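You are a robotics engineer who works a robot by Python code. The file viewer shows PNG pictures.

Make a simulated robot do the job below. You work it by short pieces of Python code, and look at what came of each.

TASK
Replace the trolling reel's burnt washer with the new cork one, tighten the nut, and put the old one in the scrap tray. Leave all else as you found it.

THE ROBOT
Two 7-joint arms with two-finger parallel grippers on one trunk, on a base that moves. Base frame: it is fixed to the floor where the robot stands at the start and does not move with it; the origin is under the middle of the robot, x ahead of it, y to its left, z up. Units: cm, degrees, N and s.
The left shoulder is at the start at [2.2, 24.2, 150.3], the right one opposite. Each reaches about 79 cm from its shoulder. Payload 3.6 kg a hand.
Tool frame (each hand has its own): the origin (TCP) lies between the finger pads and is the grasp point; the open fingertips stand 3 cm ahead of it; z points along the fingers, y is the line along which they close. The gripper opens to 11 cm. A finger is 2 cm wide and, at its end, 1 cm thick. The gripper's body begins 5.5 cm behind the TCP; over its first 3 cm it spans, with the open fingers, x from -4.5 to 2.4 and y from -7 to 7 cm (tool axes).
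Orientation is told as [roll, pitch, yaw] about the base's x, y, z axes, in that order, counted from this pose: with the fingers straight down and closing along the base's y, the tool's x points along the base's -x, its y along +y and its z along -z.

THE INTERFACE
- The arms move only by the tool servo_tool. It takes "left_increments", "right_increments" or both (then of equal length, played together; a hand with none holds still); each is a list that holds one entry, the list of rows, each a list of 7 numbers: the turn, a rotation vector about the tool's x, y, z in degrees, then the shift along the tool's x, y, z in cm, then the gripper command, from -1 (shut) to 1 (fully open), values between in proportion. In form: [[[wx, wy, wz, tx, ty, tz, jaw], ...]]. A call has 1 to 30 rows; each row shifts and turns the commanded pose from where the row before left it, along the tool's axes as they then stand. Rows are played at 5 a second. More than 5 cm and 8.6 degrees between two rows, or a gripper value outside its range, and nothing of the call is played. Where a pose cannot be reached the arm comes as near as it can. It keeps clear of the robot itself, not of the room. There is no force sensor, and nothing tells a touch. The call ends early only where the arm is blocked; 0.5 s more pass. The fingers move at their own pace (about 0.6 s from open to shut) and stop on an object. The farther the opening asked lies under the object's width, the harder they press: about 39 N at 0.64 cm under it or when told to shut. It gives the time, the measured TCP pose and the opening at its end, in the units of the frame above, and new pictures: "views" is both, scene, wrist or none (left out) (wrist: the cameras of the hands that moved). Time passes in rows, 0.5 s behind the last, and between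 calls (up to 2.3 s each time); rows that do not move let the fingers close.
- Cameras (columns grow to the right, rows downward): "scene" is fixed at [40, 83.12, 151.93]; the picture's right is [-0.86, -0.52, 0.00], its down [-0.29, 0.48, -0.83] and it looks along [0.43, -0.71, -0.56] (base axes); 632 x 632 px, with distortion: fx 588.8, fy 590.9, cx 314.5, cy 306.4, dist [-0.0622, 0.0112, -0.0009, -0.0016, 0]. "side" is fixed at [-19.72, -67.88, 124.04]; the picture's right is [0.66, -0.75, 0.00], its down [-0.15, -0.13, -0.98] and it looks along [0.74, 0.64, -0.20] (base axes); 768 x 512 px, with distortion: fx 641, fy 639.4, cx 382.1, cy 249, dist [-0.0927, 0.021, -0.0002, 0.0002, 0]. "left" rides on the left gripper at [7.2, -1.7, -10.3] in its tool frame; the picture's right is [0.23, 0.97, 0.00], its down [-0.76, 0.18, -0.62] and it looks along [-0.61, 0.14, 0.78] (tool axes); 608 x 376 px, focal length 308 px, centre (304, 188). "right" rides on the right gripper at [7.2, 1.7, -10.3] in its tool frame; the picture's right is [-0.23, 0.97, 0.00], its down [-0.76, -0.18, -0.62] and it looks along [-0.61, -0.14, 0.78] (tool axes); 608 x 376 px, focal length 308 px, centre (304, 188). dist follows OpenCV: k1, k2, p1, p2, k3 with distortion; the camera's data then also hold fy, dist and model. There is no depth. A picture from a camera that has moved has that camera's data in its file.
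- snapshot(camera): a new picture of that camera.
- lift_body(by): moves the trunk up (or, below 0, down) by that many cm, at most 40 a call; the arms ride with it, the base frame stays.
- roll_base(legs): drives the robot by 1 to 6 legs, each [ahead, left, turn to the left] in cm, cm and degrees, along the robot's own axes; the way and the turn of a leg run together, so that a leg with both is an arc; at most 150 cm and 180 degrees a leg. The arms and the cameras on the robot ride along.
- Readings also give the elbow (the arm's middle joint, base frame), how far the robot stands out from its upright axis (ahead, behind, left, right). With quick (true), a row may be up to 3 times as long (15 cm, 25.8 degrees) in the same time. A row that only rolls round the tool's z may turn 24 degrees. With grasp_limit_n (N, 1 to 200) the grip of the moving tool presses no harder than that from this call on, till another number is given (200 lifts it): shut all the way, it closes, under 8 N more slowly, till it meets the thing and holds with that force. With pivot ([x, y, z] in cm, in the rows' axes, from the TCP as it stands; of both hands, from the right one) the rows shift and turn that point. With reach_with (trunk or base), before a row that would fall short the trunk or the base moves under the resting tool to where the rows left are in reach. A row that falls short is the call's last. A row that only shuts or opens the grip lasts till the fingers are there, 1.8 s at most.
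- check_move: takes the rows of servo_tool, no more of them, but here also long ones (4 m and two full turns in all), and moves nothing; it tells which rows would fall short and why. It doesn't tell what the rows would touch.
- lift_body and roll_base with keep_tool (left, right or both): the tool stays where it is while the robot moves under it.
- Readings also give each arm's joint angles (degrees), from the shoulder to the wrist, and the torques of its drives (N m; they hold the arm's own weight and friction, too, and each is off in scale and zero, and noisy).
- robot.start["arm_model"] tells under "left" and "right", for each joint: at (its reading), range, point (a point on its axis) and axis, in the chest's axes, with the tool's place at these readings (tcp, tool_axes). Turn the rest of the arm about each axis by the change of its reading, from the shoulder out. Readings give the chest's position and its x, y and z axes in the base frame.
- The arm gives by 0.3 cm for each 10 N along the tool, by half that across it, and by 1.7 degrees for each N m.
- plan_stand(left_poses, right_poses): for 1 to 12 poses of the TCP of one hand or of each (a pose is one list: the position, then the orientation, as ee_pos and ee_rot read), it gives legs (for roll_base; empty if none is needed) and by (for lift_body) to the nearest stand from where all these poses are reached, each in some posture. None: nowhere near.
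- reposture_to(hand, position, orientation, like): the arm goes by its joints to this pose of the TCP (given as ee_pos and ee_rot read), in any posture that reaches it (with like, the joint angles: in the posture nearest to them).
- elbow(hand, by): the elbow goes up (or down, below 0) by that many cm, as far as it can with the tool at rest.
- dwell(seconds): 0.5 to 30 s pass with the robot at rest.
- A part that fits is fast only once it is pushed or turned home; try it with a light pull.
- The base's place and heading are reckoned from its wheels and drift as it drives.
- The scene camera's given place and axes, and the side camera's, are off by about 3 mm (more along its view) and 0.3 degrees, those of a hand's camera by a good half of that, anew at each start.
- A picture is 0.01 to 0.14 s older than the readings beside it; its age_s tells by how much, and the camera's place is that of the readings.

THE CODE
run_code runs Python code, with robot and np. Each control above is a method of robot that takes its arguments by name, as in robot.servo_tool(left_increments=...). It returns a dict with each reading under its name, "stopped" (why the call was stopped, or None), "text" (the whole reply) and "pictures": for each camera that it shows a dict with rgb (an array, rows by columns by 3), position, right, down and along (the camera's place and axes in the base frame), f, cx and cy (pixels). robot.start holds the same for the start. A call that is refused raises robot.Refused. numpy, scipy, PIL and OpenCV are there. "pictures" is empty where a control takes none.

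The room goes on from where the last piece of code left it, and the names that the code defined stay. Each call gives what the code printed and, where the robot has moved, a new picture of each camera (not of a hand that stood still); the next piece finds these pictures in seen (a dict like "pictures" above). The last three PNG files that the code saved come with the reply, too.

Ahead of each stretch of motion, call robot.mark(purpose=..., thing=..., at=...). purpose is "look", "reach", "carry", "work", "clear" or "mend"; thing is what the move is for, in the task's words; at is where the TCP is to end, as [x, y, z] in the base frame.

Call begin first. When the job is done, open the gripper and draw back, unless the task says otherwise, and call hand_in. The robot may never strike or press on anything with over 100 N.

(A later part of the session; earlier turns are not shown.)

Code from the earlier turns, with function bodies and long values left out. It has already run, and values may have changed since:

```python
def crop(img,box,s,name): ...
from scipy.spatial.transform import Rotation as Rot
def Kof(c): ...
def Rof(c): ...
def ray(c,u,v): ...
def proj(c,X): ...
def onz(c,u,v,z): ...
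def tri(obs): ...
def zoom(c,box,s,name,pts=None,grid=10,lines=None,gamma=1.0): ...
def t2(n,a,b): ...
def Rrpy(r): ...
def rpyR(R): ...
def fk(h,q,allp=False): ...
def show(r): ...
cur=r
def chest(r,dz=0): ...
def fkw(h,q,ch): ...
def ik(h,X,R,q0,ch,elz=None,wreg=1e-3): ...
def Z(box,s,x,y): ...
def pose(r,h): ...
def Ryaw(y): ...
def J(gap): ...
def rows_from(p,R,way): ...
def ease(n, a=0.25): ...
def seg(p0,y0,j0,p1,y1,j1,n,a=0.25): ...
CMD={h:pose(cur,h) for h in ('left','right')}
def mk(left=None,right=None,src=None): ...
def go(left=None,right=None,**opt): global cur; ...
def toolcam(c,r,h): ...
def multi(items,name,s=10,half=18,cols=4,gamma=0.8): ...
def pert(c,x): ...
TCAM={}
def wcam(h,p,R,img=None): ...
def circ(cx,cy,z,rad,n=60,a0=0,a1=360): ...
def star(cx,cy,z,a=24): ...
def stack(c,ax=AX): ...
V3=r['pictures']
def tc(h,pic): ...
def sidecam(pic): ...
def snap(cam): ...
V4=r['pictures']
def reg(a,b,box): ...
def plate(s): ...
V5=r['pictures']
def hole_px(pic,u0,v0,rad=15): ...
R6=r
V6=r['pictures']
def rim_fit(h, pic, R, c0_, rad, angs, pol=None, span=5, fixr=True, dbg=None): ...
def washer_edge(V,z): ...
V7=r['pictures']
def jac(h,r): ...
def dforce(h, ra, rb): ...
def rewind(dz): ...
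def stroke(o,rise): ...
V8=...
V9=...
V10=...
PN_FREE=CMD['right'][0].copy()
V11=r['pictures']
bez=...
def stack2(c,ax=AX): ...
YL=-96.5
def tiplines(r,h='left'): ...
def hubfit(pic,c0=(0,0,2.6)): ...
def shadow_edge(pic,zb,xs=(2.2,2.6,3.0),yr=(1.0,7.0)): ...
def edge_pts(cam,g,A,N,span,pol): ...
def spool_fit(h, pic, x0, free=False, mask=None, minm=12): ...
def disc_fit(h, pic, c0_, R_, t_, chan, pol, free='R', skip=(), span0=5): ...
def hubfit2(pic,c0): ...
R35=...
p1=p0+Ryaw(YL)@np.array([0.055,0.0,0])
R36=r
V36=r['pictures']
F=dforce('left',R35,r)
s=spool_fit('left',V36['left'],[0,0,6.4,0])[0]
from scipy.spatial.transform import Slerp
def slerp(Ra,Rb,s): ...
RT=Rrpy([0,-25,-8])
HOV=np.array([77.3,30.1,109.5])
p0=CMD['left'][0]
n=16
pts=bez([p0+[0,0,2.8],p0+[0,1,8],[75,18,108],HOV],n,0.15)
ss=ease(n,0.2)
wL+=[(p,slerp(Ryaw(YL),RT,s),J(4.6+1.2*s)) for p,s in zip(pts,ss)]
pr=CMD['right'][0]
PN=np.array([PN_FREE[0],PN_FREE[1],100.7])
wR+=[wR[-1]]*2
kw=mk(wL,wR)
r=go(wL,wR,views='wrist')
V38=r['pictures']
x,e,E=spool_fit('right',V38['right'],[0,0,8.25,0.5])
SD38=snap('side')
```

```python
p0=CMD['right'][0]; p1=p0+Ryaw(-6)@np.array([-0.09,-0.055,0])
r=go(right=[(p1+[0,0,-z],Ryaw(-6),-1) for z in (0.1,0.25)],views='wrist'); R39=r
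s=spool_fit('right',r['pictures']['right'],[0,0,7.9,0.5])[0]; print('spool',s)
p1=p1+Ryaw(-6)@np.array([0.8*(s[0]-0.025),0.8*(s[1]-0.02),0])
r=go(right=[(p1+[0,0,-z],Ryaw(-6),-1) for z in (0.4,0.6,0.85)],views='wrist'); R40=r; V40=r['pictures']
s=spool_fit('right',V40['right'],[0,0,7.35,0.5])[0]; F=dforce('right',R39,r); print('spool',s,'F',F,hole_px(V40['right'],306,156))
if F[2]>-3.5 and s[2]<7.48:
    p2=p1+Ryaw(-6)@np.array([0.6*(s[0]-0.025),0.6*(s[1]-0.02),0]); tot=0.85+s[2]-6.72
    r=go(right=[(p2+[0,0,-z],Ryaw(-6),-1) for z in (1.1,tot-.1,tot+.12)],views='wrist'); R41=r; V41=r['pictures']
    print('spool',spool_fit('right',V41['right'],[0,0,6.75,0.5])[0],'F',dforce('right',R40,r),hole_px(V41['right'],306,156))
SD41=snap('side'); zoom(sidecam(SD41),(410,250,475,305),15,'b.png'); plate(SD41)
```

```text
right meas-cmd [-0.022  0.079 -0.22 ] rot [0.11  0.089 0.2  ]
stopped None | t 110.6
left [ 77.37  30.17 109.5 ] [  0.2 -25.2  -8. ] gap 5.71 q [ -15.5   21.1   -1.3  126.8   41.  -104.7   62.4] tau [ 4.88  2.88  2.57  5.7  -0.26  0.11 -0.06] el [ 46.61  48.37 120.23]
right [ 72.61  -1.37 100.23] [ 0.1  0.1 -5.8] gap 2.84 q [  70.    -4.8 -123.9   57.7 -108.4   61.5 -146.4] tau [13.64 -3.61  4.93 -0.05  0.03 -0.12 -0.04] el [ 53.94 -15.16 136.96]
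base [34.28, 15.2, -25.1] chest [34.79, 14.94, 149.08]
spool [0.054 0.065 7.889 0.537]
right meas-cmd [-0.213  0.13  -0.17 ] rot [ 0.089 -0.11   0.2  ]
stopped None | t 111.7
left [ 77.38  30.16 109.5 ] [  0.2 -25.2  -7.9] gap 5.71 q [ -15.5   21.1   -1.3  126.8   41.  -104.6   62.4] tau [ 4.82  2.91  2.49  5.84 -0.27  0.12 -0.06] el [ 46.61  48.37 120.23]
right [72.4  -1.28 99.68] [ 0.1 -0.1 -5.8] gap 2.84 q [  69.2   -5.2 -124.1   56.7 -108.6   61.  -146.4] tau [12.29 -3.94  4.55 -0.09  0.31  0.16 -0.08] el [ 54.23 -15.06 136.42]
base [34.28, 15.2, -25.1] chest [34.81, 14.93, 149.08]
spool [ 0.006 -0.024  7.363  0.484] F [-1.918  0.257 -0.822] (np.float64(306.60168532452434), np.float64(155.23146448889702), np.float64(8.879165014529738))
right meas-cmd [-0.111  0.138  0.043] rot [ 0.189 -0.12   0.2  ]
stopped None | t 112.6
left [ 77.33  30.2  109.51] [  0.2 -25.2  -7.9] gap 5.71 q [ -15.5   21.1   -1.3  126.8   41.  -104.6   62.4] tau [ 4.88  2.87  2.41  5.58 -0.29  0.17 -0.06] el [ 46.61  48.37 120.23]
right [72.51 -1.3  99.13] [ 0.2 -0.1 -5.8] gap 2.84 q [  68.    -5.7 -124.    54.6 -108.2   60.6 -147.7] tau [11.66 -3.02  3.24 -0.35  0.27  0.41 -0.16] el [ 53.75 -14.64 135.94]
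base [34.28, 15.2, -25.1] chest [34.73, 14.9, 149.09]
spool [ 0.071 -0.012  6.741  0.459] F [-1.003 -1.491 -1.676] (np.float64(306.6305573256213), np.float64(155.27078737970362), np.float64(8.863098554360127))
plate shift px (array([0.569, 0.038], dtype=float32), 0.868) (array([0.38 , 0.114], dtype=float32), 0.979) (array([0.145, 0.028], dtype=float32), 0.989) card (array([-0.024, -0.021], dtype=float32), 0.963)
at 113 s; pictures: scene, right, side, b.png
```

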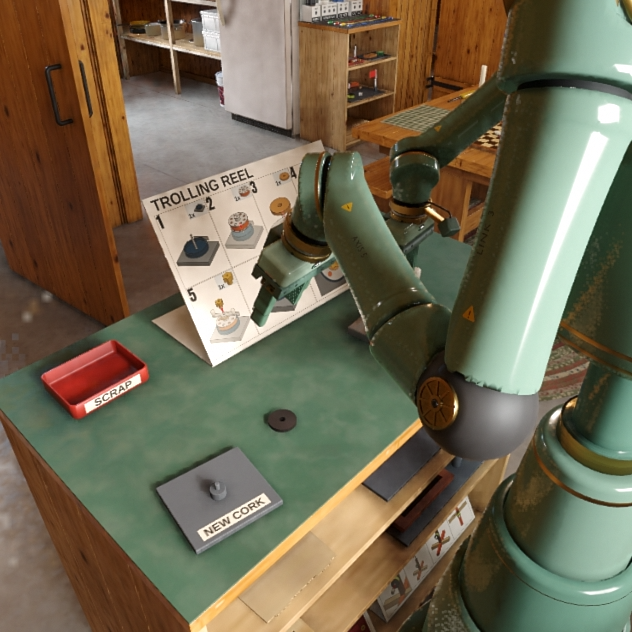

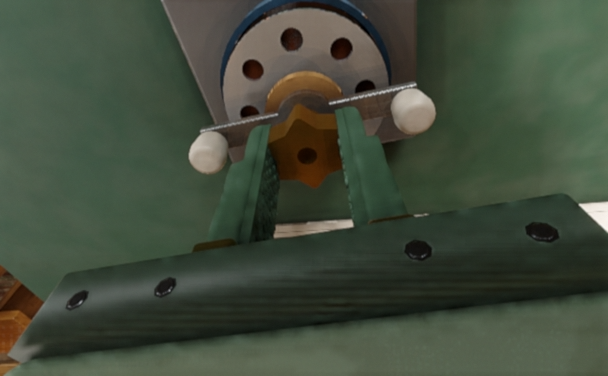

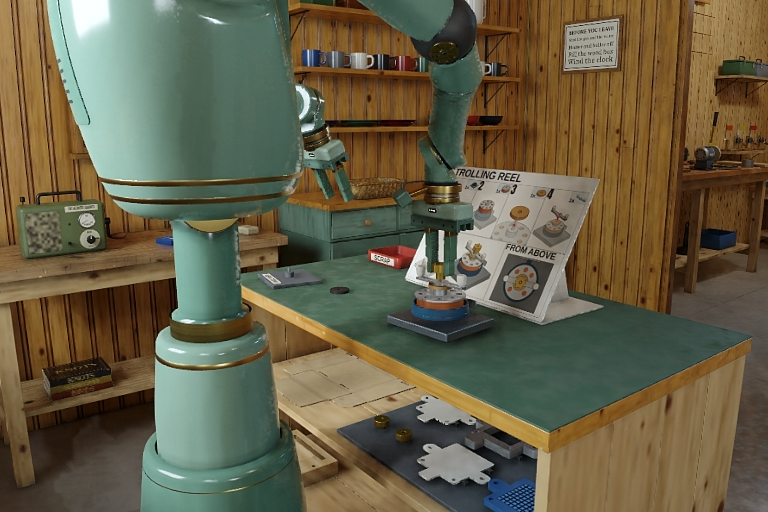

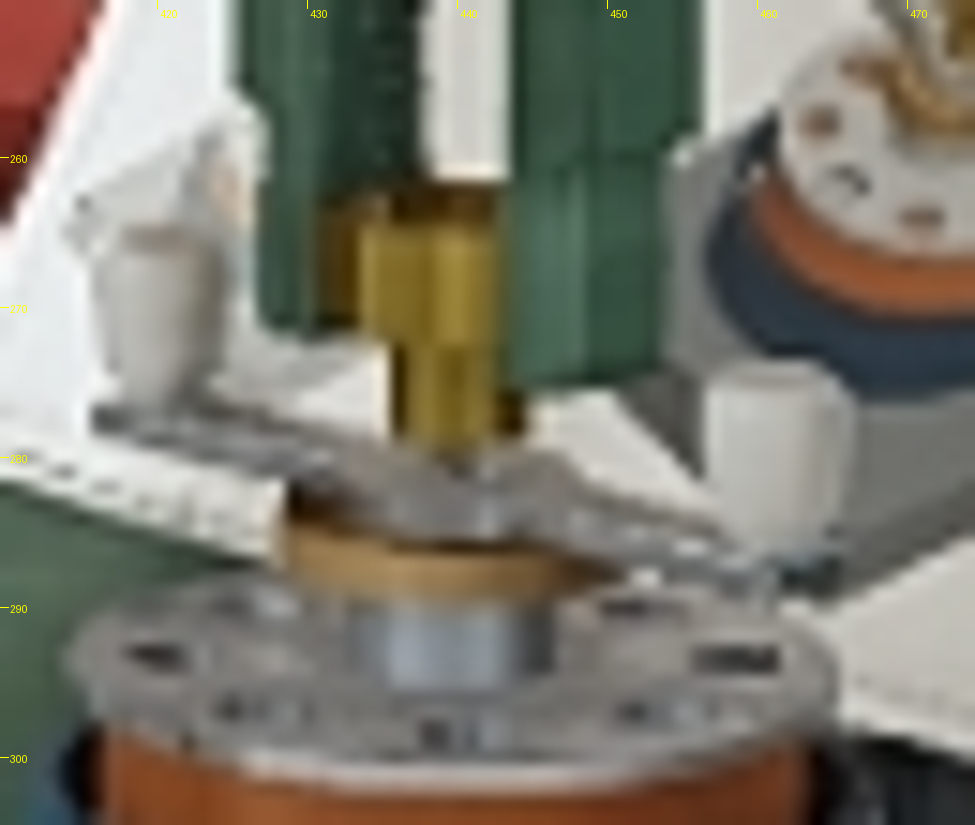

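```python
robot.mark(purpose='work',thing='the nut (screw on and tighten)',at=[72.55,-1.36,98.6])
def nut_height(pic,yaw,z0):
    a=(yaw+6.5)%45
    a=min((0.5+a,0.5+a-45),key=abs)
    s,e,_=spool_fit('right',pic,[0,0,z0,a]); u,v,_=hole_px(pic,306,156)
    zs=np.arange(0.6,1.8,.005); xs=np.array([onz(TCAM['right'],u,v,z) for z in zs]); i=np.argmin(np.abs(xs[:,0]-s[0]))
    return dict(spool=np.round(s,3),e=round(e,2),nutz=round(zs[i],3),height=round(s[2]-zs[i],3),dy=round(xs[i,1]-s[1],3))
for nm,V,y,z0 in (('3',V3,-276,6.3),('4',V4,-186,6.3),('5',V5,-6,6.4),('6',V6,-306,6.3),('7',V7,-6,6.5),('8',V8,-6,6.6),('9',V9,-6,6.6),('41',V41,-6,6.75)):
    print(nm,nut_height(V['right'],y,z0))
p0=CMD['right'][0]
ang=np.cumsum([5,10,14,18]+[21]*11+[15,7]); print(ang)
w=[(p0+[0,0,-0.05*min(1,a/15)-0.105*a/300],Ryaw(-6-a),-1) for a in ang]
r=go(right=w,views='wrist',quick=True); R42=r; V42=r['pictures']; TIGHT=300
print(nut_height(V42['right'],-306,6.63),'F vs R6',dforce('right',R6,r))
zoom(V42['right'],(200,20,420,210),5,'a.png',gamma=0.8)
SD42=snap('side'); zoom(sidecam(SD42),(410,250,475,305),15,'b.png'); plate(SD42)
```

```text
3 {'spool': array([-0.008, -0.103,  6.281,  0.643]), 'e': np.float64(0.22), 'nutz': np.float64(1.12), 'height': np.float64(5.161), 'dy': np.float64(0.037)}
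4 {'spool': array([-0.012, -0.004,  6.31 ,  0.535]), 'e': np.float64(0.14), 'nutz': np.float64(1.135), 'height': np.float64(5.175), 'dy': np.float64(0.035)}
5 {'spool': array([-0.025, -0.004,  6.393,  0.537]), 'e': np.float64(0.16), 'nutz': np.float64(1.175), 'height': np.float64(5.218), 'dy': np.float64(0.007)}
6 {'spool': array([-0.044,  0.032,  6.28 , 15.136]), 'e': np.float64(0.25), 'nutz': np.float64(1.04), 'height': np.float64(5.24), 'dy': np.float64(0.026)}
7 {'spool': array([-0.005,  0.001,  6.497,  0.354]), 'e': np.float64(0.2), 'nutz': np.float64(1.18), 'height': np.float64(5.317), 'dy': np.float64(0.011)}
8 {'spool': array([ 0.038, -0.016,  6.573,  0.229]), 'e': np.float64(0.18), 'nutz': np.float64(1.15), 'height': np.float64(5.423), 'dy': np.float64(0.033)}
9 {'spool': array([ 0.057, -0.006,  6.614,  0.568]), 'e': np.float64(0.19), 'nutz': np.float64(1.095), 'height': np.float64(5.519), 'dy': np.float64(0.022)}
41 {'spool': array([ 0.071, -0.012,  6.741,  0.459]), 'e': np.float64(0.19), 'nutz': np.float64(1.11), 'height': np.float64(5.631), 'dy': np.float64(0.031)}
[  5  15  29  47  68  89 110 131 152 173 194 215 236 257 278 293 300]
right meas-cmd [-0.061  0.118  0.008] rot [0.198 0.104 0.4  ]
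stopped None | t 116.3
left [ 77.35  30.14 109.52] [  0.2 -25.2  -8. ] gap 5.71 q [ -15.4   21.7   -1.8  126.6   41.1 -104.5   63. ] tau [ 4.97  2.69  2.52  5.61 -0.28  0.07 -0.03] el [ 47.3   48.38 120.58]
right [72.56 -1.32 98.94] [ 0.2 -0.1 54.4] gap 2.84 q [  52.4   -1.2  -91.1   53.6 -145.    81.1  138.7] tau [11.84 -3.9   4.38  1.18 -0.28 -0.34 -0.05] el [ 49.73 -14.94 130.02]
base [34.28, 15.2, -25.1] chest [34.7, 14.87, 149.13]
{'spool': array([ 0.079, -0.022,  6.636, 15.93 ]), 'e': np.float64(0.25), 'nutz': np.float64(1.1), 'height': np.float64(5.536), 'dy': np.float64(0.046)} F vs R6 [ 1.807 -0.691 -3.797]
plate shift px (array([ 0.517, -0.03 ], dtype=float32), 0.91) (array([0.462, 0.093], dtype=float32), 0.974) (array([ 0.058, -0.167], dtype=float32), 0.961) card (array([ 0.016, -0.019], dtype=float32), 0.969)
at 116 s; pictures: scene, right, side, a.png, b.png
```

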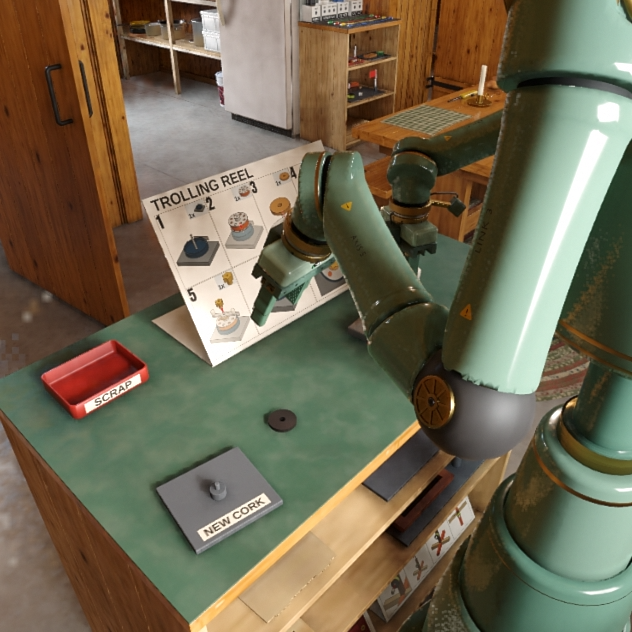

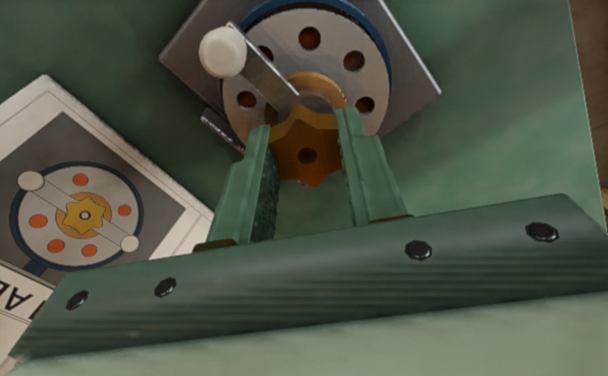

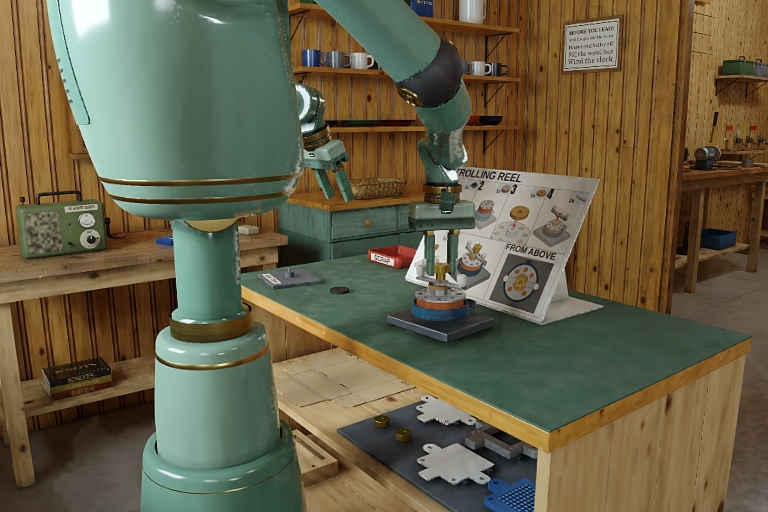

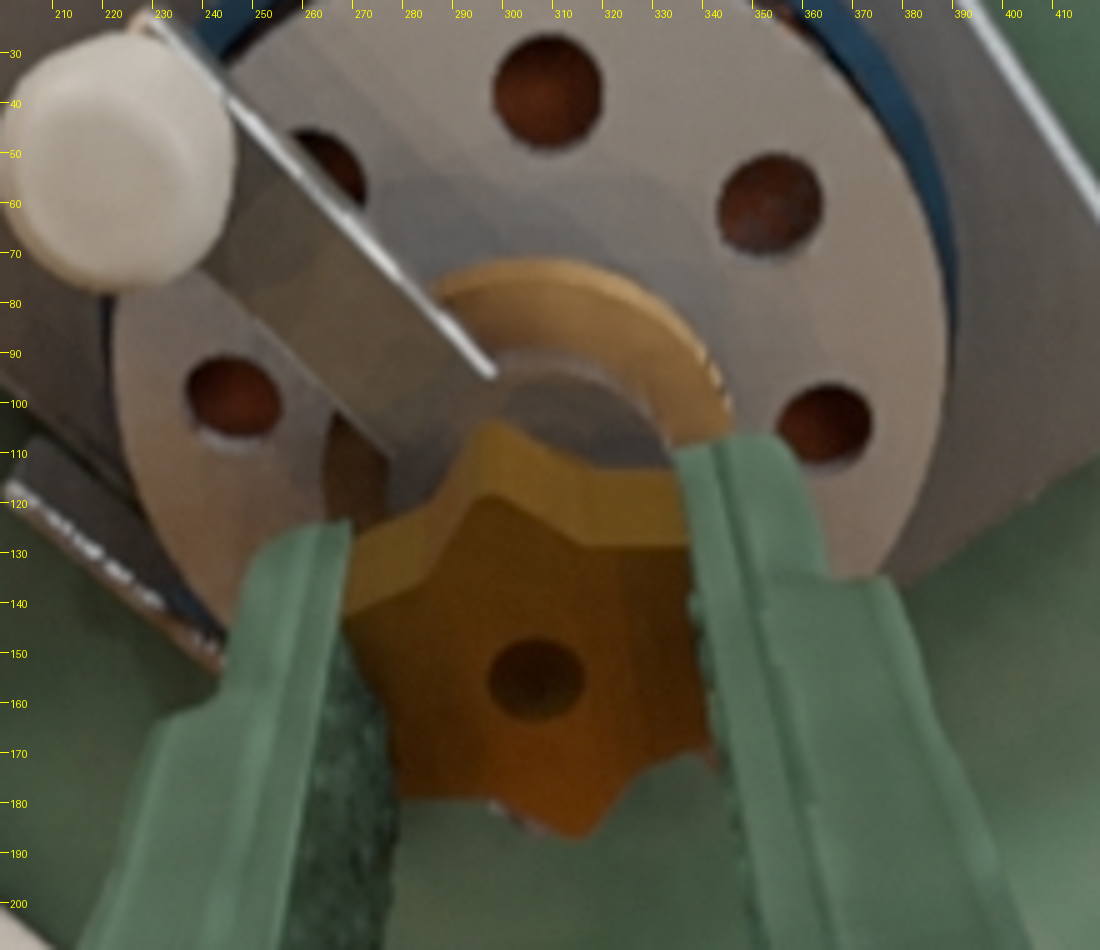

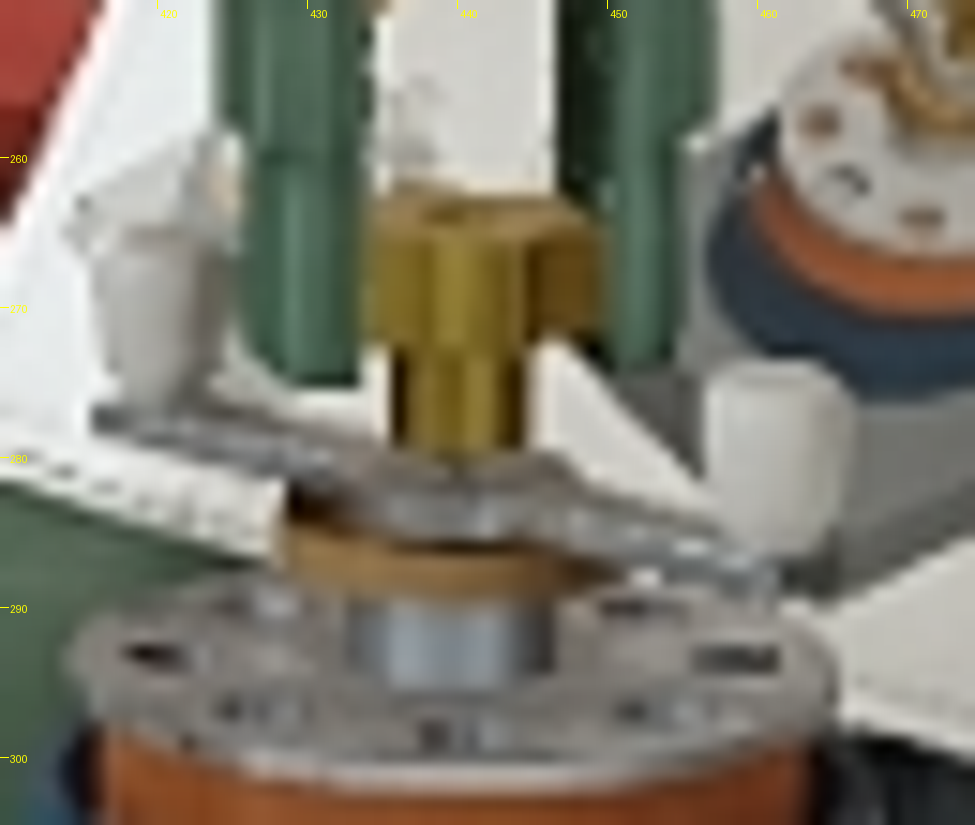

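```python
def back(yaw_from,dz=0.1,yaw_to=-6,zs=6.6):
    p1=CMD['right'][0]+[0,0,dz]; n=int(np.ceil(abs(yaw_to-yaw_from)/20))
    w=[(p1,Ryaw(yaw_from),J(4.4)),(p1,Ryaw(yaw_from),J(4.4))]+seg(p1,yaw_from,J(4.4),p1,yaw_to,J(4.4),n,a=0.13)
    r=go(right=w,views='wrist'); m=nut_height(r['pictures']['right'],yaw_to,zs); print(m); return r,m
def screw(m,deg,yaw0=-6,n=17):
    global TIGHT
    s=m['spool']; p1=CMD['right'][0]+Ryaw(yaw0)@np.array([0.8*(s[0]-0.01),0.8*(s[1]+m['dy']-0.025),0.7*(m['nutz']-1.12)])
    w=[(p1,Ryaw(yaw0),J(3.4)),(p1,Ryaw(yaw0),-1),(p1,Ryaw(yaw0),-1)]+seg(p1,yaw0,-1,p1+[0,0,-0.125*deg/360-0.04],yaw0-deg,-1,n,a=0.13)
    r=go(right=w,views='wrist',quick=True); TIGHT+=deg
    m=nut_height(r['pictures']['right'],yaw0-deg,m['height']+1.05); print('turned',TIGHT,m,'F vs R6',dforce('right',R6,r)); return r,m
ok=lambda m: abs(m['spool'][0])<0.25 and abs(m['spool'][1])<0.25 and m['e']<0.4
r,m=back(-306,0.12,zs=6.63)
if ok(m):
    R43,m=screw(m,300)
    if ok(m) and abs(m['height']-5.43)<0.06 and abs(R43['right_joint torques'][6])<0.25:
        r,m=back(-306,0.05,zs=6.53)
        if ok(m): R44,m=screw(m,300)
SD44=snap('side'); zoom(sidecam(SD44),(410,250,475,305),15,'b.png'); plate(SD44)
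```

```text
right meas-cmd [-0.101  0.088 -0.202] rot [ 0.189 -0.12   0.1  ]
stopped None | t 120.0
left [ 77.37  30.17 109.51] [  0.2 -25.2  -8. ] gap 5.71 q [ -15.4   21.7   -1.8  126.7   41.1 -104.4   63. ] tau [ 4.74  3.01  2.44  5.72 -0.25  0.05 -0.04] el [ 47.3   48.38 120.58]
right [72.52 -1.35 98.85] [ 0.2 -0.1 -5.9] gap 4.46 q [  68.6   -6.6 -126.5   53.9 -105.2   58.8 -147.5] tau [13.02 -3.89  4.66 -0.76  0.09  0.05 -0.06] el [ 54.14 -14.39 136.3 ]
base [34.28, 15.2, -25.1] chest [34.76, 14.86, 149.13]
{'spool': array([0.091, 0.066, 6.518, 0.599]), 'e': np.float64(0.19), 'nutz': np.float64(0.975), 'height': np.float64(5.543), 'dy': np.float64(0.028)}
right meas-cmd [-0.032  0.096 -0.159] rot [0.279 0.045 0.4  ]
stopped None | t 124.5
left [ 77.42  30.19 109.49] [  0.2 -25.2  -7.9] gap 5.71 q [ -15.3   21.7   -1.7  126.9   41.4 -104.9   63.1] tau [ 4.9   2.88  2.56  5.76 -0.27  0.05 -0.03] el [ 46.96  48.63 120.43]
right [72.53 -1.28 98.85] [ 0.2 -0.2 54.4] gap 2.86 q [  53.4   -0.9  -93.3   54.4 -143.    79.9  140.4] tau [12.36 -3.67  4.96  1.75 -0.08  0.35 -0.07] el [ 50.27 -15.84 130.2 ]
base [34.28, 15.2, -25.1] chest [34.92, 14.85, 148.98]
turned 600 {'spool': array([ 0.068, -0.011,  6.481, 15.804]), 'e': np.float64(0.19), 'nutz': np.float64(1.035), 'height': np.float64(5.446), 'dy': np.float64(0.034)} F vs R6 [-2.058 -1.972  1.99 ]
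right meas-cmd [-0.142  0.106 -0.079] rot [0.11  0.089 0.4  ]
stopped None | t 128.5
left [ 77.37  30.17 109.51] [  0.2 -25.2  -7.9] gap 5.71 q [ -15.3   21.7   -1.7  126.9   41.4 -104.9   63.1] tau [ 4.74  3.02  2.54  5.69 -0.25  0.06 -0.05] el [ 46.96  48.63 120.43]
right [72.42 -1.27 98.98] [ 0.1  0.1 -5.6] gap 4.35 q [  69.3   -6.7 -127.3   54.7 -104.3   58.5 -147. ] tau [13.67 -3.57  4.53 -0.71  0.11  0.06 -0.08] el [ 54.36 -14.33 136.58]
base [34.28, 15.2, -25.1] chest [34.84, 14.79, 149.0]
{'spool': array([-0.013, -0.039,  6.56 ,  0.713]), 'e': np.float64(0.21), 'nutz': np.float64(1.14), 'height': np.float64(5.42), 'dy': np.float64(0.03)}
right meas-cmd [-0.008  0.075 -0.211] rot [0.117 0.162 0.1  ]
stopped None | t 133.3
left [ 77.37  30.17 109.5 ] [  0.2 -25.2  -8. ] gap 5.71 q [ -15.4   21.7   -1.8  126.6   41.1 -104.4   63. ] tau [ 4.67  3.11  2.55  6.02 -0.26  0.05 -0.04] el [ 47.05  48.56 120.43]
right [72.57 -1.33 98.69] [ 0.2  0.  54.1] gap 2.82 q [  53.4   -1.4  -93.6   53.3 -142.4   79.5  140.4] tau [12.34 -3.55  4.47  2.12 -0.24 -0.19 -0.09] el [ 50.52 -14.86 130.35]
base [34.27, 15.2, -25.1] chest [34.65, 14.94, 149.19]
turned 900 {'spool': array([ 0.025, -0.013,  6.435, 15.57 ]), 'e': np.float64(0.19), 'nutz': np.float64(1.115), 'height': np.float64(5.32), 'dy': np.float64(0.034)} F vs R6 [ 0.845 -0.964 -1.329]
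plate shift px (array([ 0.399, -0.05 ], dtype=float32), 0.916) (array([0.42 , 0.068], dtype=float32), 0.975) (array([0.164, 0.015], dtype=float32), 0.987) card (array([-0.012, -0.004], dtype=float32), 0.968)
at 133 s; pictures: scene, side, b.png
```

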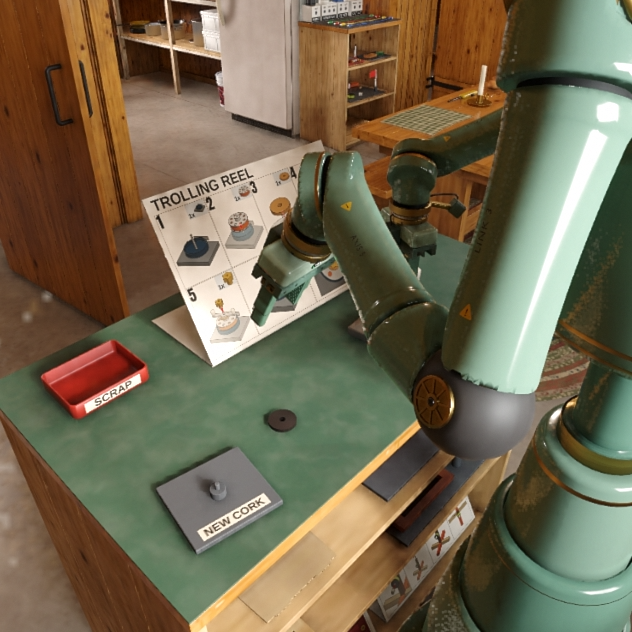

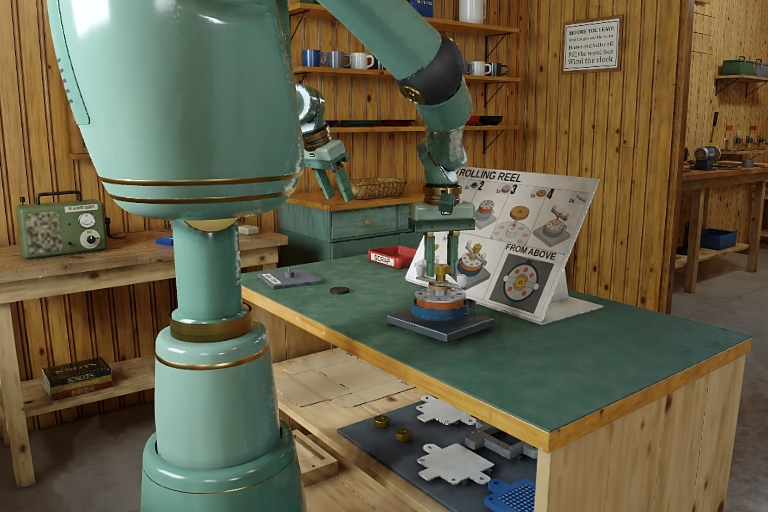

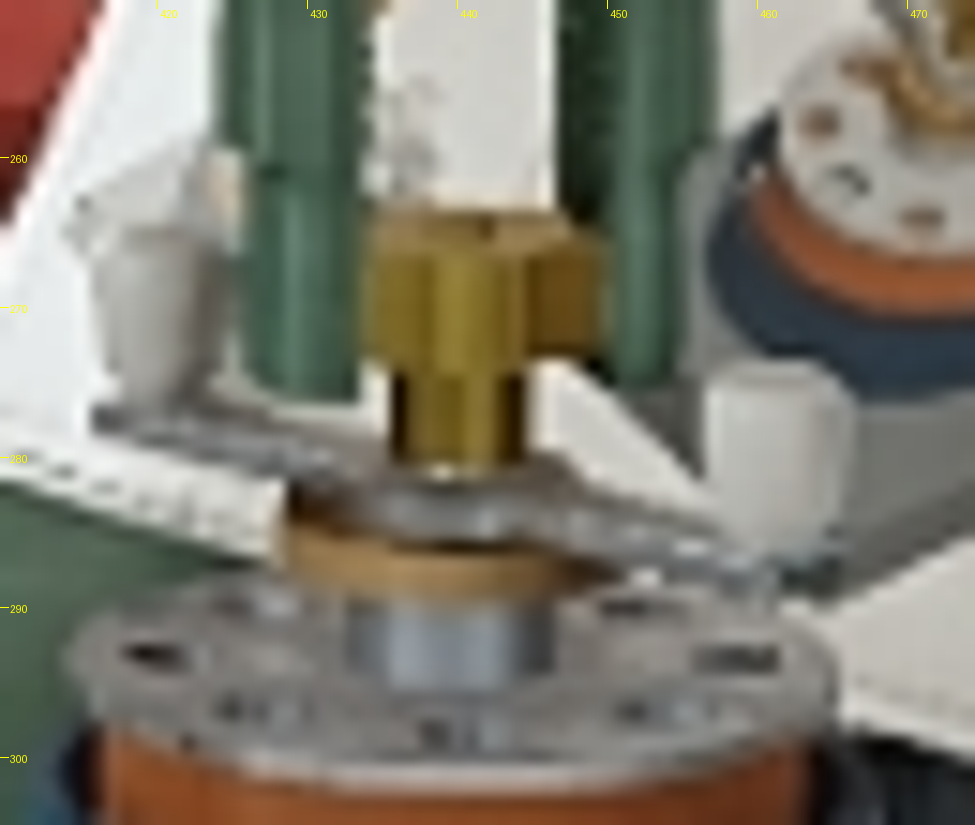

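```python
r,m=back(-306,0.04,zs=6.43)
if ok(m):
    R45,m=screw(m,300)
    if ok(m) and abs(R45['right_joint torques'][6])<0.25:
        r,m=back(-306,0.04,zs=6.33); R46a=r
        if ok(m): R46,m=screw(m,150,n=10)
SD46=snap('side'); zoom(sidecam(SD46),(410,250,475,305),15,'b.png'); plate(SD46)
zoom(cur['pictures']['right'],(180,0,440,220),4.5,'a.png',gamma=0.8)
```

```text
right meas-cmd [-0.108  0.035 -0.081] rot [0.209 0.079 0.4  ]
stopped None | t 137.3
left [ 77.37  30.17 109.51] [  0.2 -25.2  -7.9] gap 5.71 q [ -15.4   21.7   -1.8  126.6   41.1 -104.4   63. ] tau [ 4.78  3.01  2.56  5.74 -0.27  0.1  -0.07] el [ 47.05  48.56 120.43]
right [72.47 -1.37 98.86] [ 0.2  0.1 -5.6] gap 4.36 q [  68.7   -6.8 -127.2   53.7 -104.2   58.4 -147.6] tau [13.53 -3.19  4.53 -0.87  0.1   0.   -0.07] el [ 54.15 -14.35 136.22]
base [34.28, 15.2, -25.1] chest [34.65, 14.93, 149.19]
{'spool': array([0.021, 0.078, 6.43 , 0.603]), 'e': np.float64(0.18), 'nutz': np.float64(1.12), 'height': np.float64(5.31), 'dy': np.float64(0.026)}
right meas-cmd [-0.086 -0.039 -0.147] rot [0.059 0.081 0.1  ]
stopped None | t 142.1
left [ 77.37  30.14 109.52] [  0.2 -25.2  -8. ] gap 5.71 q [ -15.3   21.7   -1.7  126.8   41.2 -104.6   63.1] tau [ 4.88  3.12  2.48  5.63 -0.26  0.1  -0.06] el [ 47.13  48.45 120.09]
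right [72.49 -1.38 98.65] [ 0.1  0.  54.1] gap 2.87 q [  53.6   -1.4  -94.3   53.2 -141.8   79.1  140.7] tau [11.67 -5.54  4.6   2.82  0.26 -0.09 -0.13] el [ 50.66 -15.03 130.46]
base [34.28, 15.2, -25.1] chest [34.72, 14.9, 149.2]
turned 1200 {'spool': array([-0.01 , -0.013,  6.296, 15.5  ]), 'e': np.float64(0.21), 'nutz': np.float64(1.095), 'height': np.float64(5.201), 'dy': np.float64(0.033)} F vs R6 [-0.378  1.588 -0.433]
right meas-cmd [-0.036 -0.019 -0.187] rot [-0.031 -0.298  0.2  ]
stopped None | t 146.1
left [ 77.37  30.17 109.51] [  0.2 -25.2  -7.9] gap 5.71 q [ -15.3   21.7   -1.7  126.8   41.2 -104.6   63.1] tau [ 4.97  2.89  2.45  5.82 -0.24  0.07 -0.07] el [ 47.13  48.45 120.09]
right [72.54 -1.36 98.65] [ 0.  -0.3 -5.8] gap 4.45 q [  68.8   -7.1 -127.7   53.7 -104.3   58.  -146.9] tau [13.05 -3.62  4.61 -0.91  0.1   0.02 -0.05] el [ 54.43 -14.02 136.18]
base [34.28, 15.2, -25.1] chest [34.72, 14.94, 149.2]
{'spool': array([ 0.068, -0.031,  6.282,  0.543]), 'e': np.float64(0.19), 'nutz': np.float64(1.025), 'height': np.float64(5.257), 'dy': np.float64(0.019)}
right meas-cmd [ 0.134  0.056 -0.091] rot [-0.081  0.183 -0.1  ]
stopped None | t 149.6
left [ 77.43  30.19 109.46] [  0.2 -25.2  -7.9] gap 5.71 q [ -15.4   21.7   -1.8  126.7   41.1 -104.5   63. ] tau [ 4.83  3.26  2.54  5.75 -0.28  0.1  -0.05] el [ 47.15  48.63 120.54]
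right [72.66 -1.31 98.72] [   0.    -0.2 -156.1] gap 2.83 q [  62.9   -4.  -114.    52.9 -119.8   67.1   -1.1] tau [10.81 -2.34  3.59  0.8   0.26  0.75 -0.08] el [ 52.89 -14.93 133.63]
base [34.28, 15.2, -25.1] chest [34.96, 14.97, 149.0]
turned 1350 {'spool': array([ -0.09 ,   0.004,   6.329, -14.781]), 'e': np.float64(0.22), 'nutz': np.float64(1.16), 'height': np.float64(5.169), 'dy': np.float64(0.012)} F vs R6 [-4.287 -3.115 -0.169]
plate shift px (array([ 0.481, -0.012], dtype=float32), 0.906) (array([0.442, 0.108], dtype=float32), 0.976) (array([ 0.116, -0.059], dtype=float32), 0.897) card (array([ 0.026, -0.03 ], dtype=float32), 0.966)
at 150 s; pictures: scene, right, side, b.png, a.png
```

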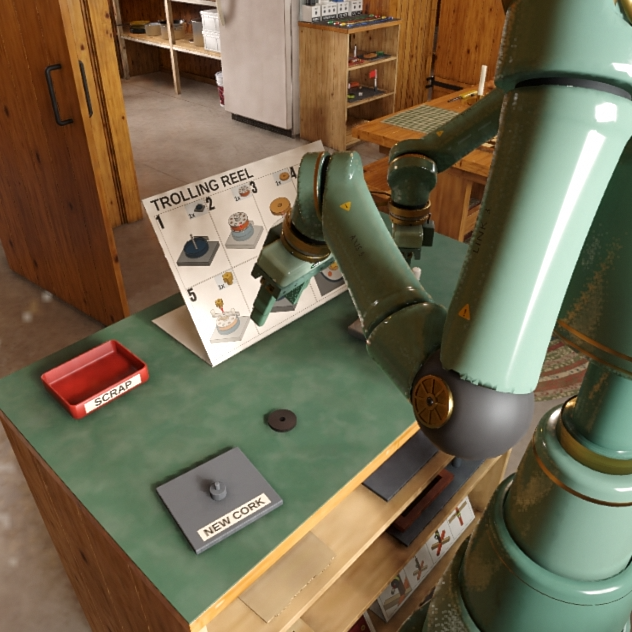

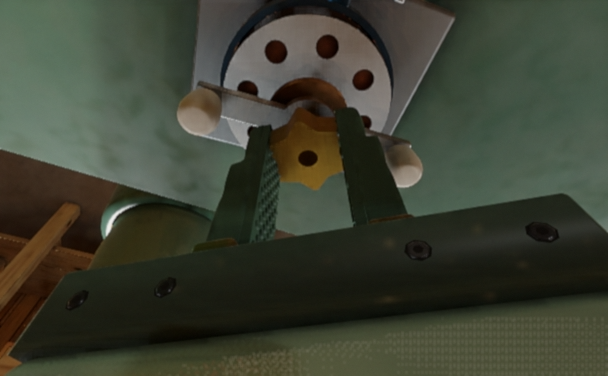

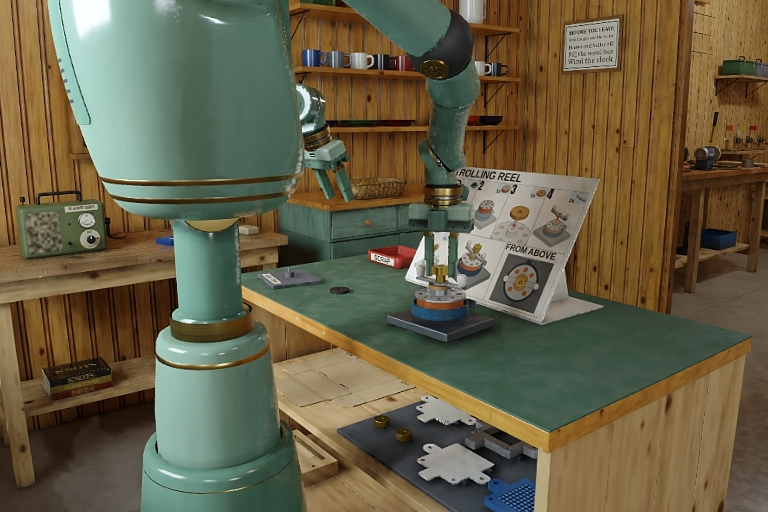

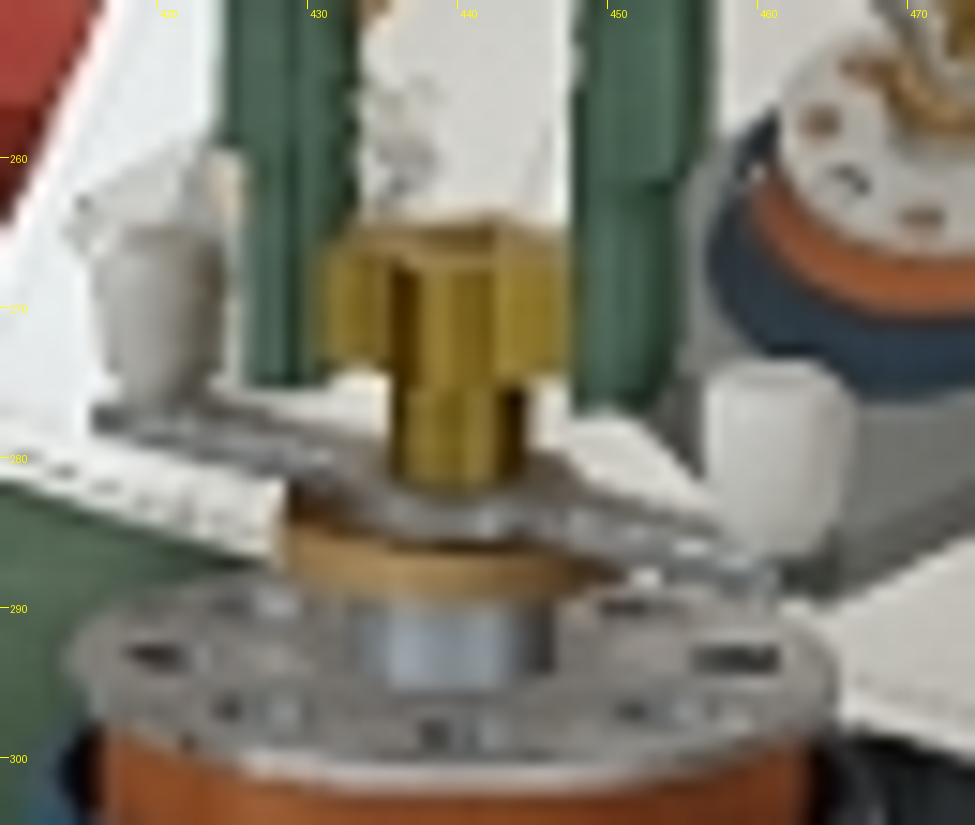

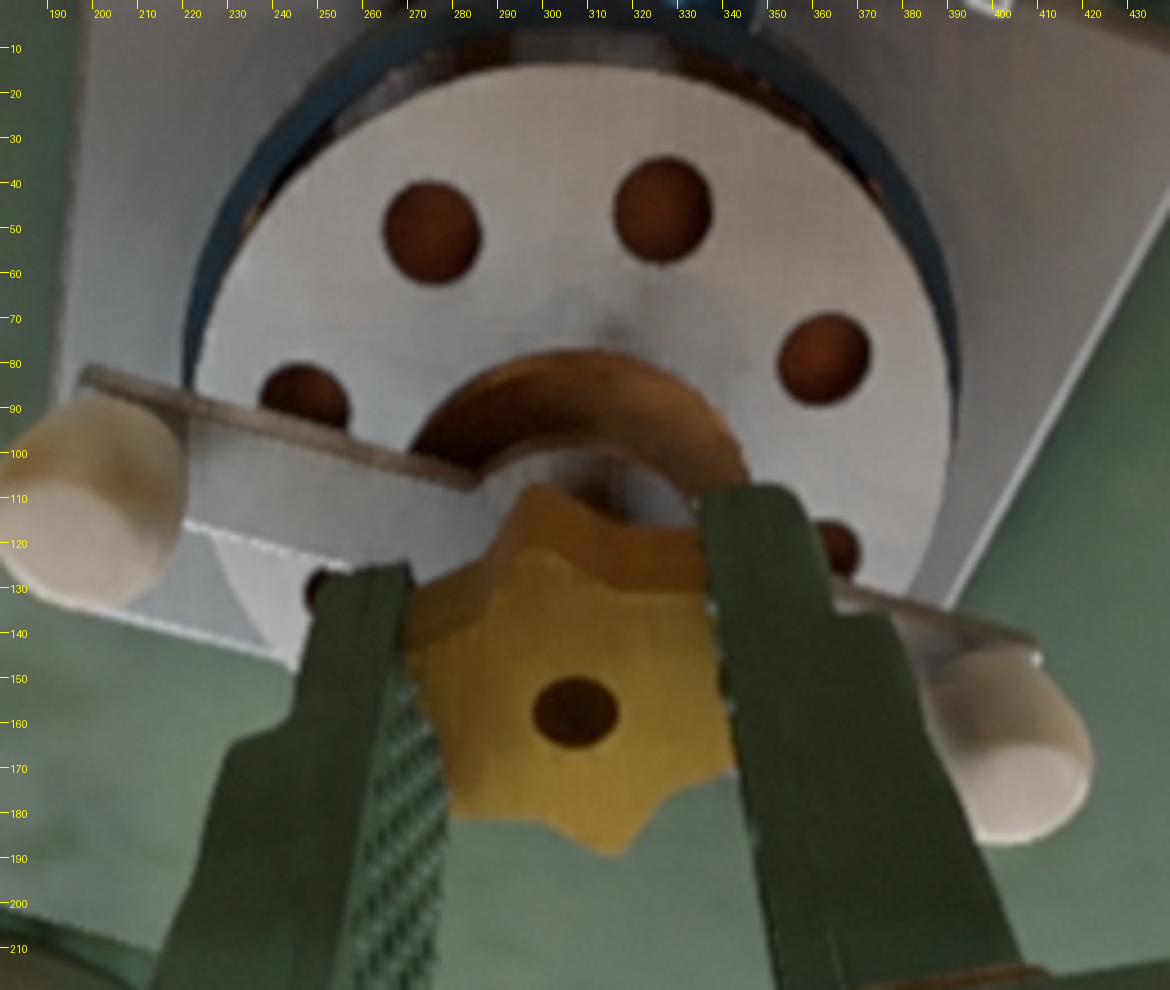

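```python
YAW=-156
def turn(deg,shift=(0,0,0),rows=None):
    global YAW,TIGHT
    n=rows or int(np.ceil(deg/8)); p0=CMD['right'][0]; p1=p0+np.array(shift)+[0,0,-0.125*deg/360]
    kw=[(p0+(p1-p0)*(i+1)/n,Ryaw(YAW-deg*(i+1)/n),-1) for i in range(n)]
    import io,contextlib
    with contextlib.redirect_stdout(io.StringIO()): r=go(right=kw,views='wrist')
    YAW-=deg; TIGHT+=deg
    m=nut_height(r['pictures']['right'],YAW,6.27); lag=(r['right_ee_rot'][2]-YAW+180)%360-180
    exp=(YAW+6.5)%45+0.5; da=(m['spool'][3]-exp+22.5)%45-22.5
    print(TIGHT,'tau7',r['right_joint torques'][6],'lag',round(lag,2),'spool dA',round(da,2),'h',m['height'],'sp',m['spool'][:3],'gap',r['right_finger_gap'],'F',dforce('right',R6,r),r['stopped'])
    return r,lag,da
for d,sh in ((32,(0.04,0.03,0)),(24,(0,0,0)),(16,(0,0,0)),(12,(0,0,0)),(12,(0,0,0)),(12,(0,0,0)),(12,(0,0,0)),(12,(0,0,0)),(12,(0,0,0))):
    r,lag,da=turn(d,sh)
    if r['right_joint torques'][6]>0.08 or abs(da)>1.3 or lag>1: break
R47=r
SD47=snap('side'); zoom(sidecam(SD47),(380,245,500,345),9,'b.png'); plate(SD47)
zoom(cur['pictures']['right'],(180,0,440,220),4.5,'a.png',gamma=0.8)
```

```text
1382 tau7 -0.2 lag -0.2 spool dA -0.81 h 5.163 sp [-0.087  0.01   6.308] gap 2.83 F [-4.913 -2.203 -1.085] None
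1406 tau7 -0.1 lag -0.2 spool dA -0.56 h 5.175 sp [-0.087  0.002  6.32 ] gap 2.83 F [-2.925 -1.125  0.718] None
1422 tau7 -0.11 lag -0.1 spool dA -0.52 h 5.169 sp [-0.09   0.008  6.314] gap 2.83 F [-2.476  1.546 -0.064] None
1434 tau7 -0.02 lag -0.1 spool dA -0.6 h 5.163 sp [-0.088  0.008  6.308] gap 2.83 F [-2.348  0.901 -0.092] None
1446 tau7 0.06 lag 0.1 spool dA -0.14 h 5.153 sp [-0.066 -0.002  6.263] gap 2.83 F [-2.742  2.563 -1.168] None
1458 tau7 0.19 lag 0.5 spool dA 0.29 h 5.156 sp [-0.073  0.001  6.281] gap 2.83 F [-2.417  1.765 -0.7  ] None
plate shift px (array([ 0.484, -0.046], dtype=float32), 0.905) (array([0.361, 0.103], dtype=float32), 0.982) (array([0.079, 0.065], dtype=float32), 0.992) card (array([ 0.049, -0.03 ], dtype=float32), 0.968)
at 154 s; pictures: scene, right, side, b.png, a.png
```

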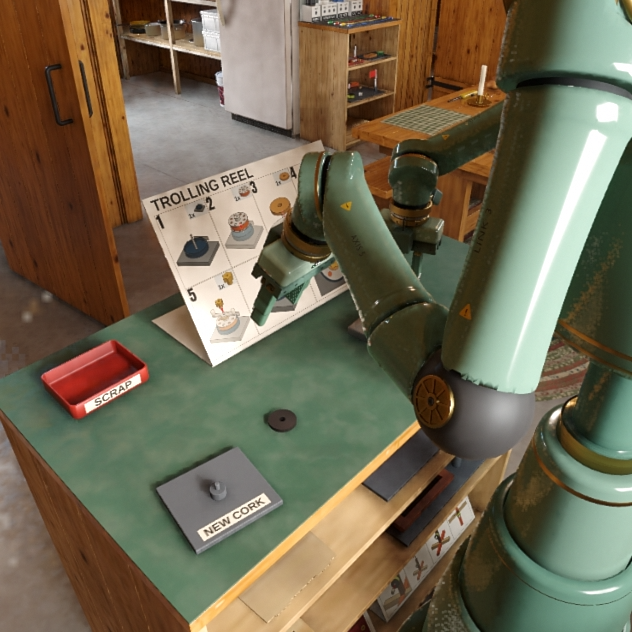

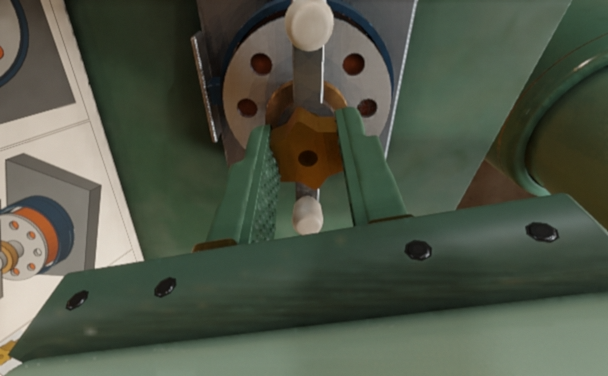

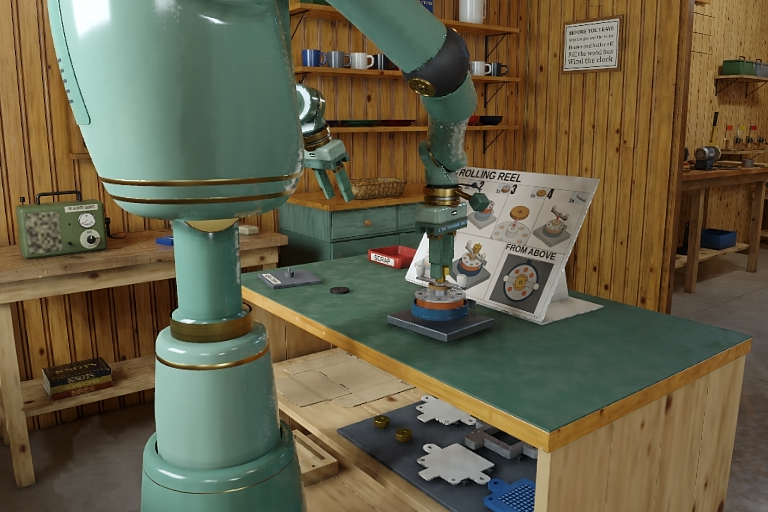

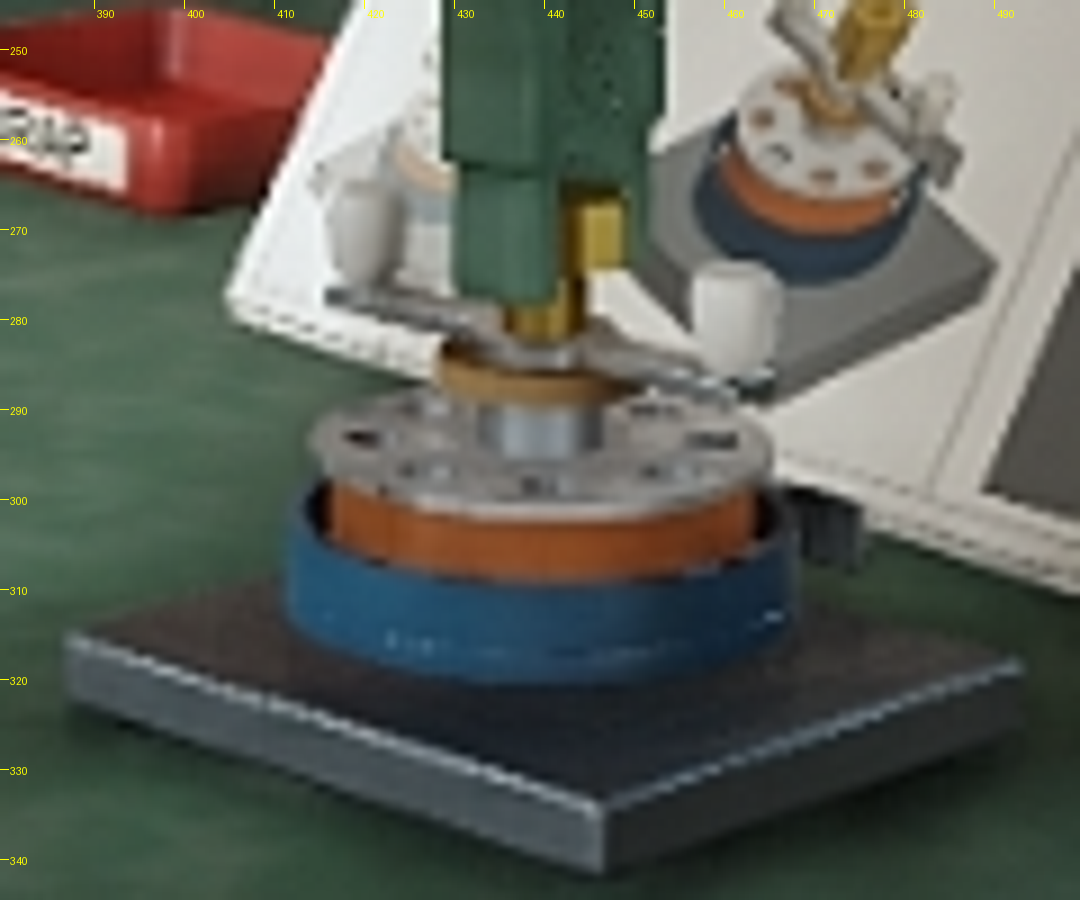

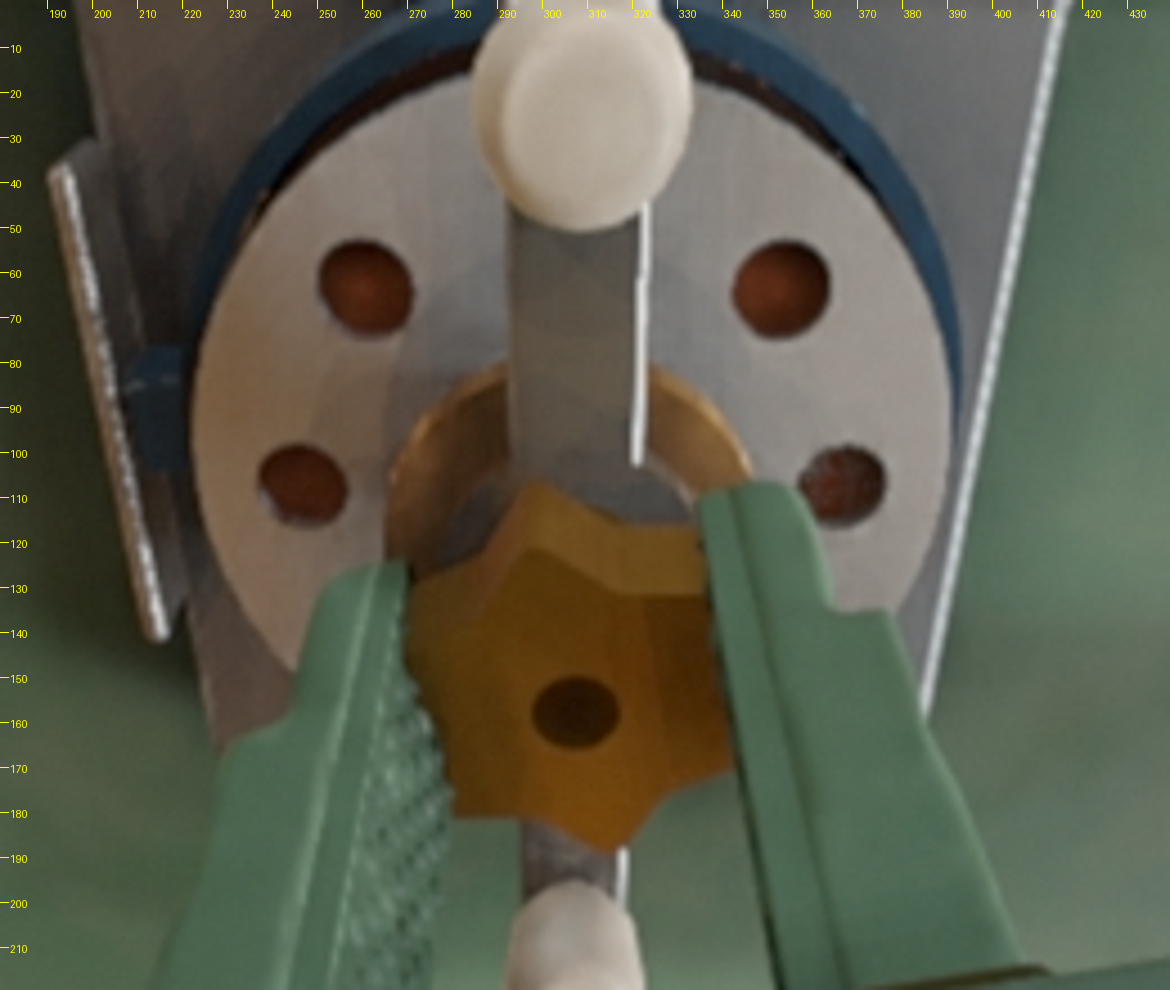

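```python
for d in (12,8):
    r,lag,da=turn(d)
    s_=snap('side'); plate(s_)
    if r['right_joint torques'][6]>0.5 or abs(da-lag)>1.8: break
R48=r
zoom(cur['pictures']['right'],(180,0,440,220),4.5,'a.png',gamma=0.8)
zoom(sidecam(s_),(380,245,500,345),9,'b.png')
```

```text
1470 tau7 0.41 lag 1.0 spool dA 0.38 h 5.141 sp [-0.095  0.009  6.296] gap 2.83 F [-3.783  1.081  3.058] None
plate shift px (array([ 0.458, -0.033], dtype=float32), 0.904) (array([0.377, 0.095], dtype=float32), 0.98) (array([0.081, 0.103], dtype=float32), 0.989) card (array([ 0.05 , -0.004], dtype=float32), 0.969)
1478 tau7 0.59 lag 1.4 spool dA 0.78 h 5.122 sp [-0.109  0.015  6.297] gap 2.83 F [-4.742  1.443  3.204] None
plate shift px (array([ 0.515, -0.013], dtype=float32), 0.9) (array([0.425, 0.095], dtype=float32), 0.978) (array([0.088, 0.005], dtype=float32), 0.89) card (array([ 0.048, -0.028], dtype=float32), 0.971)
at 156 s; pictures: scene, right, side, a.png, b.png
```

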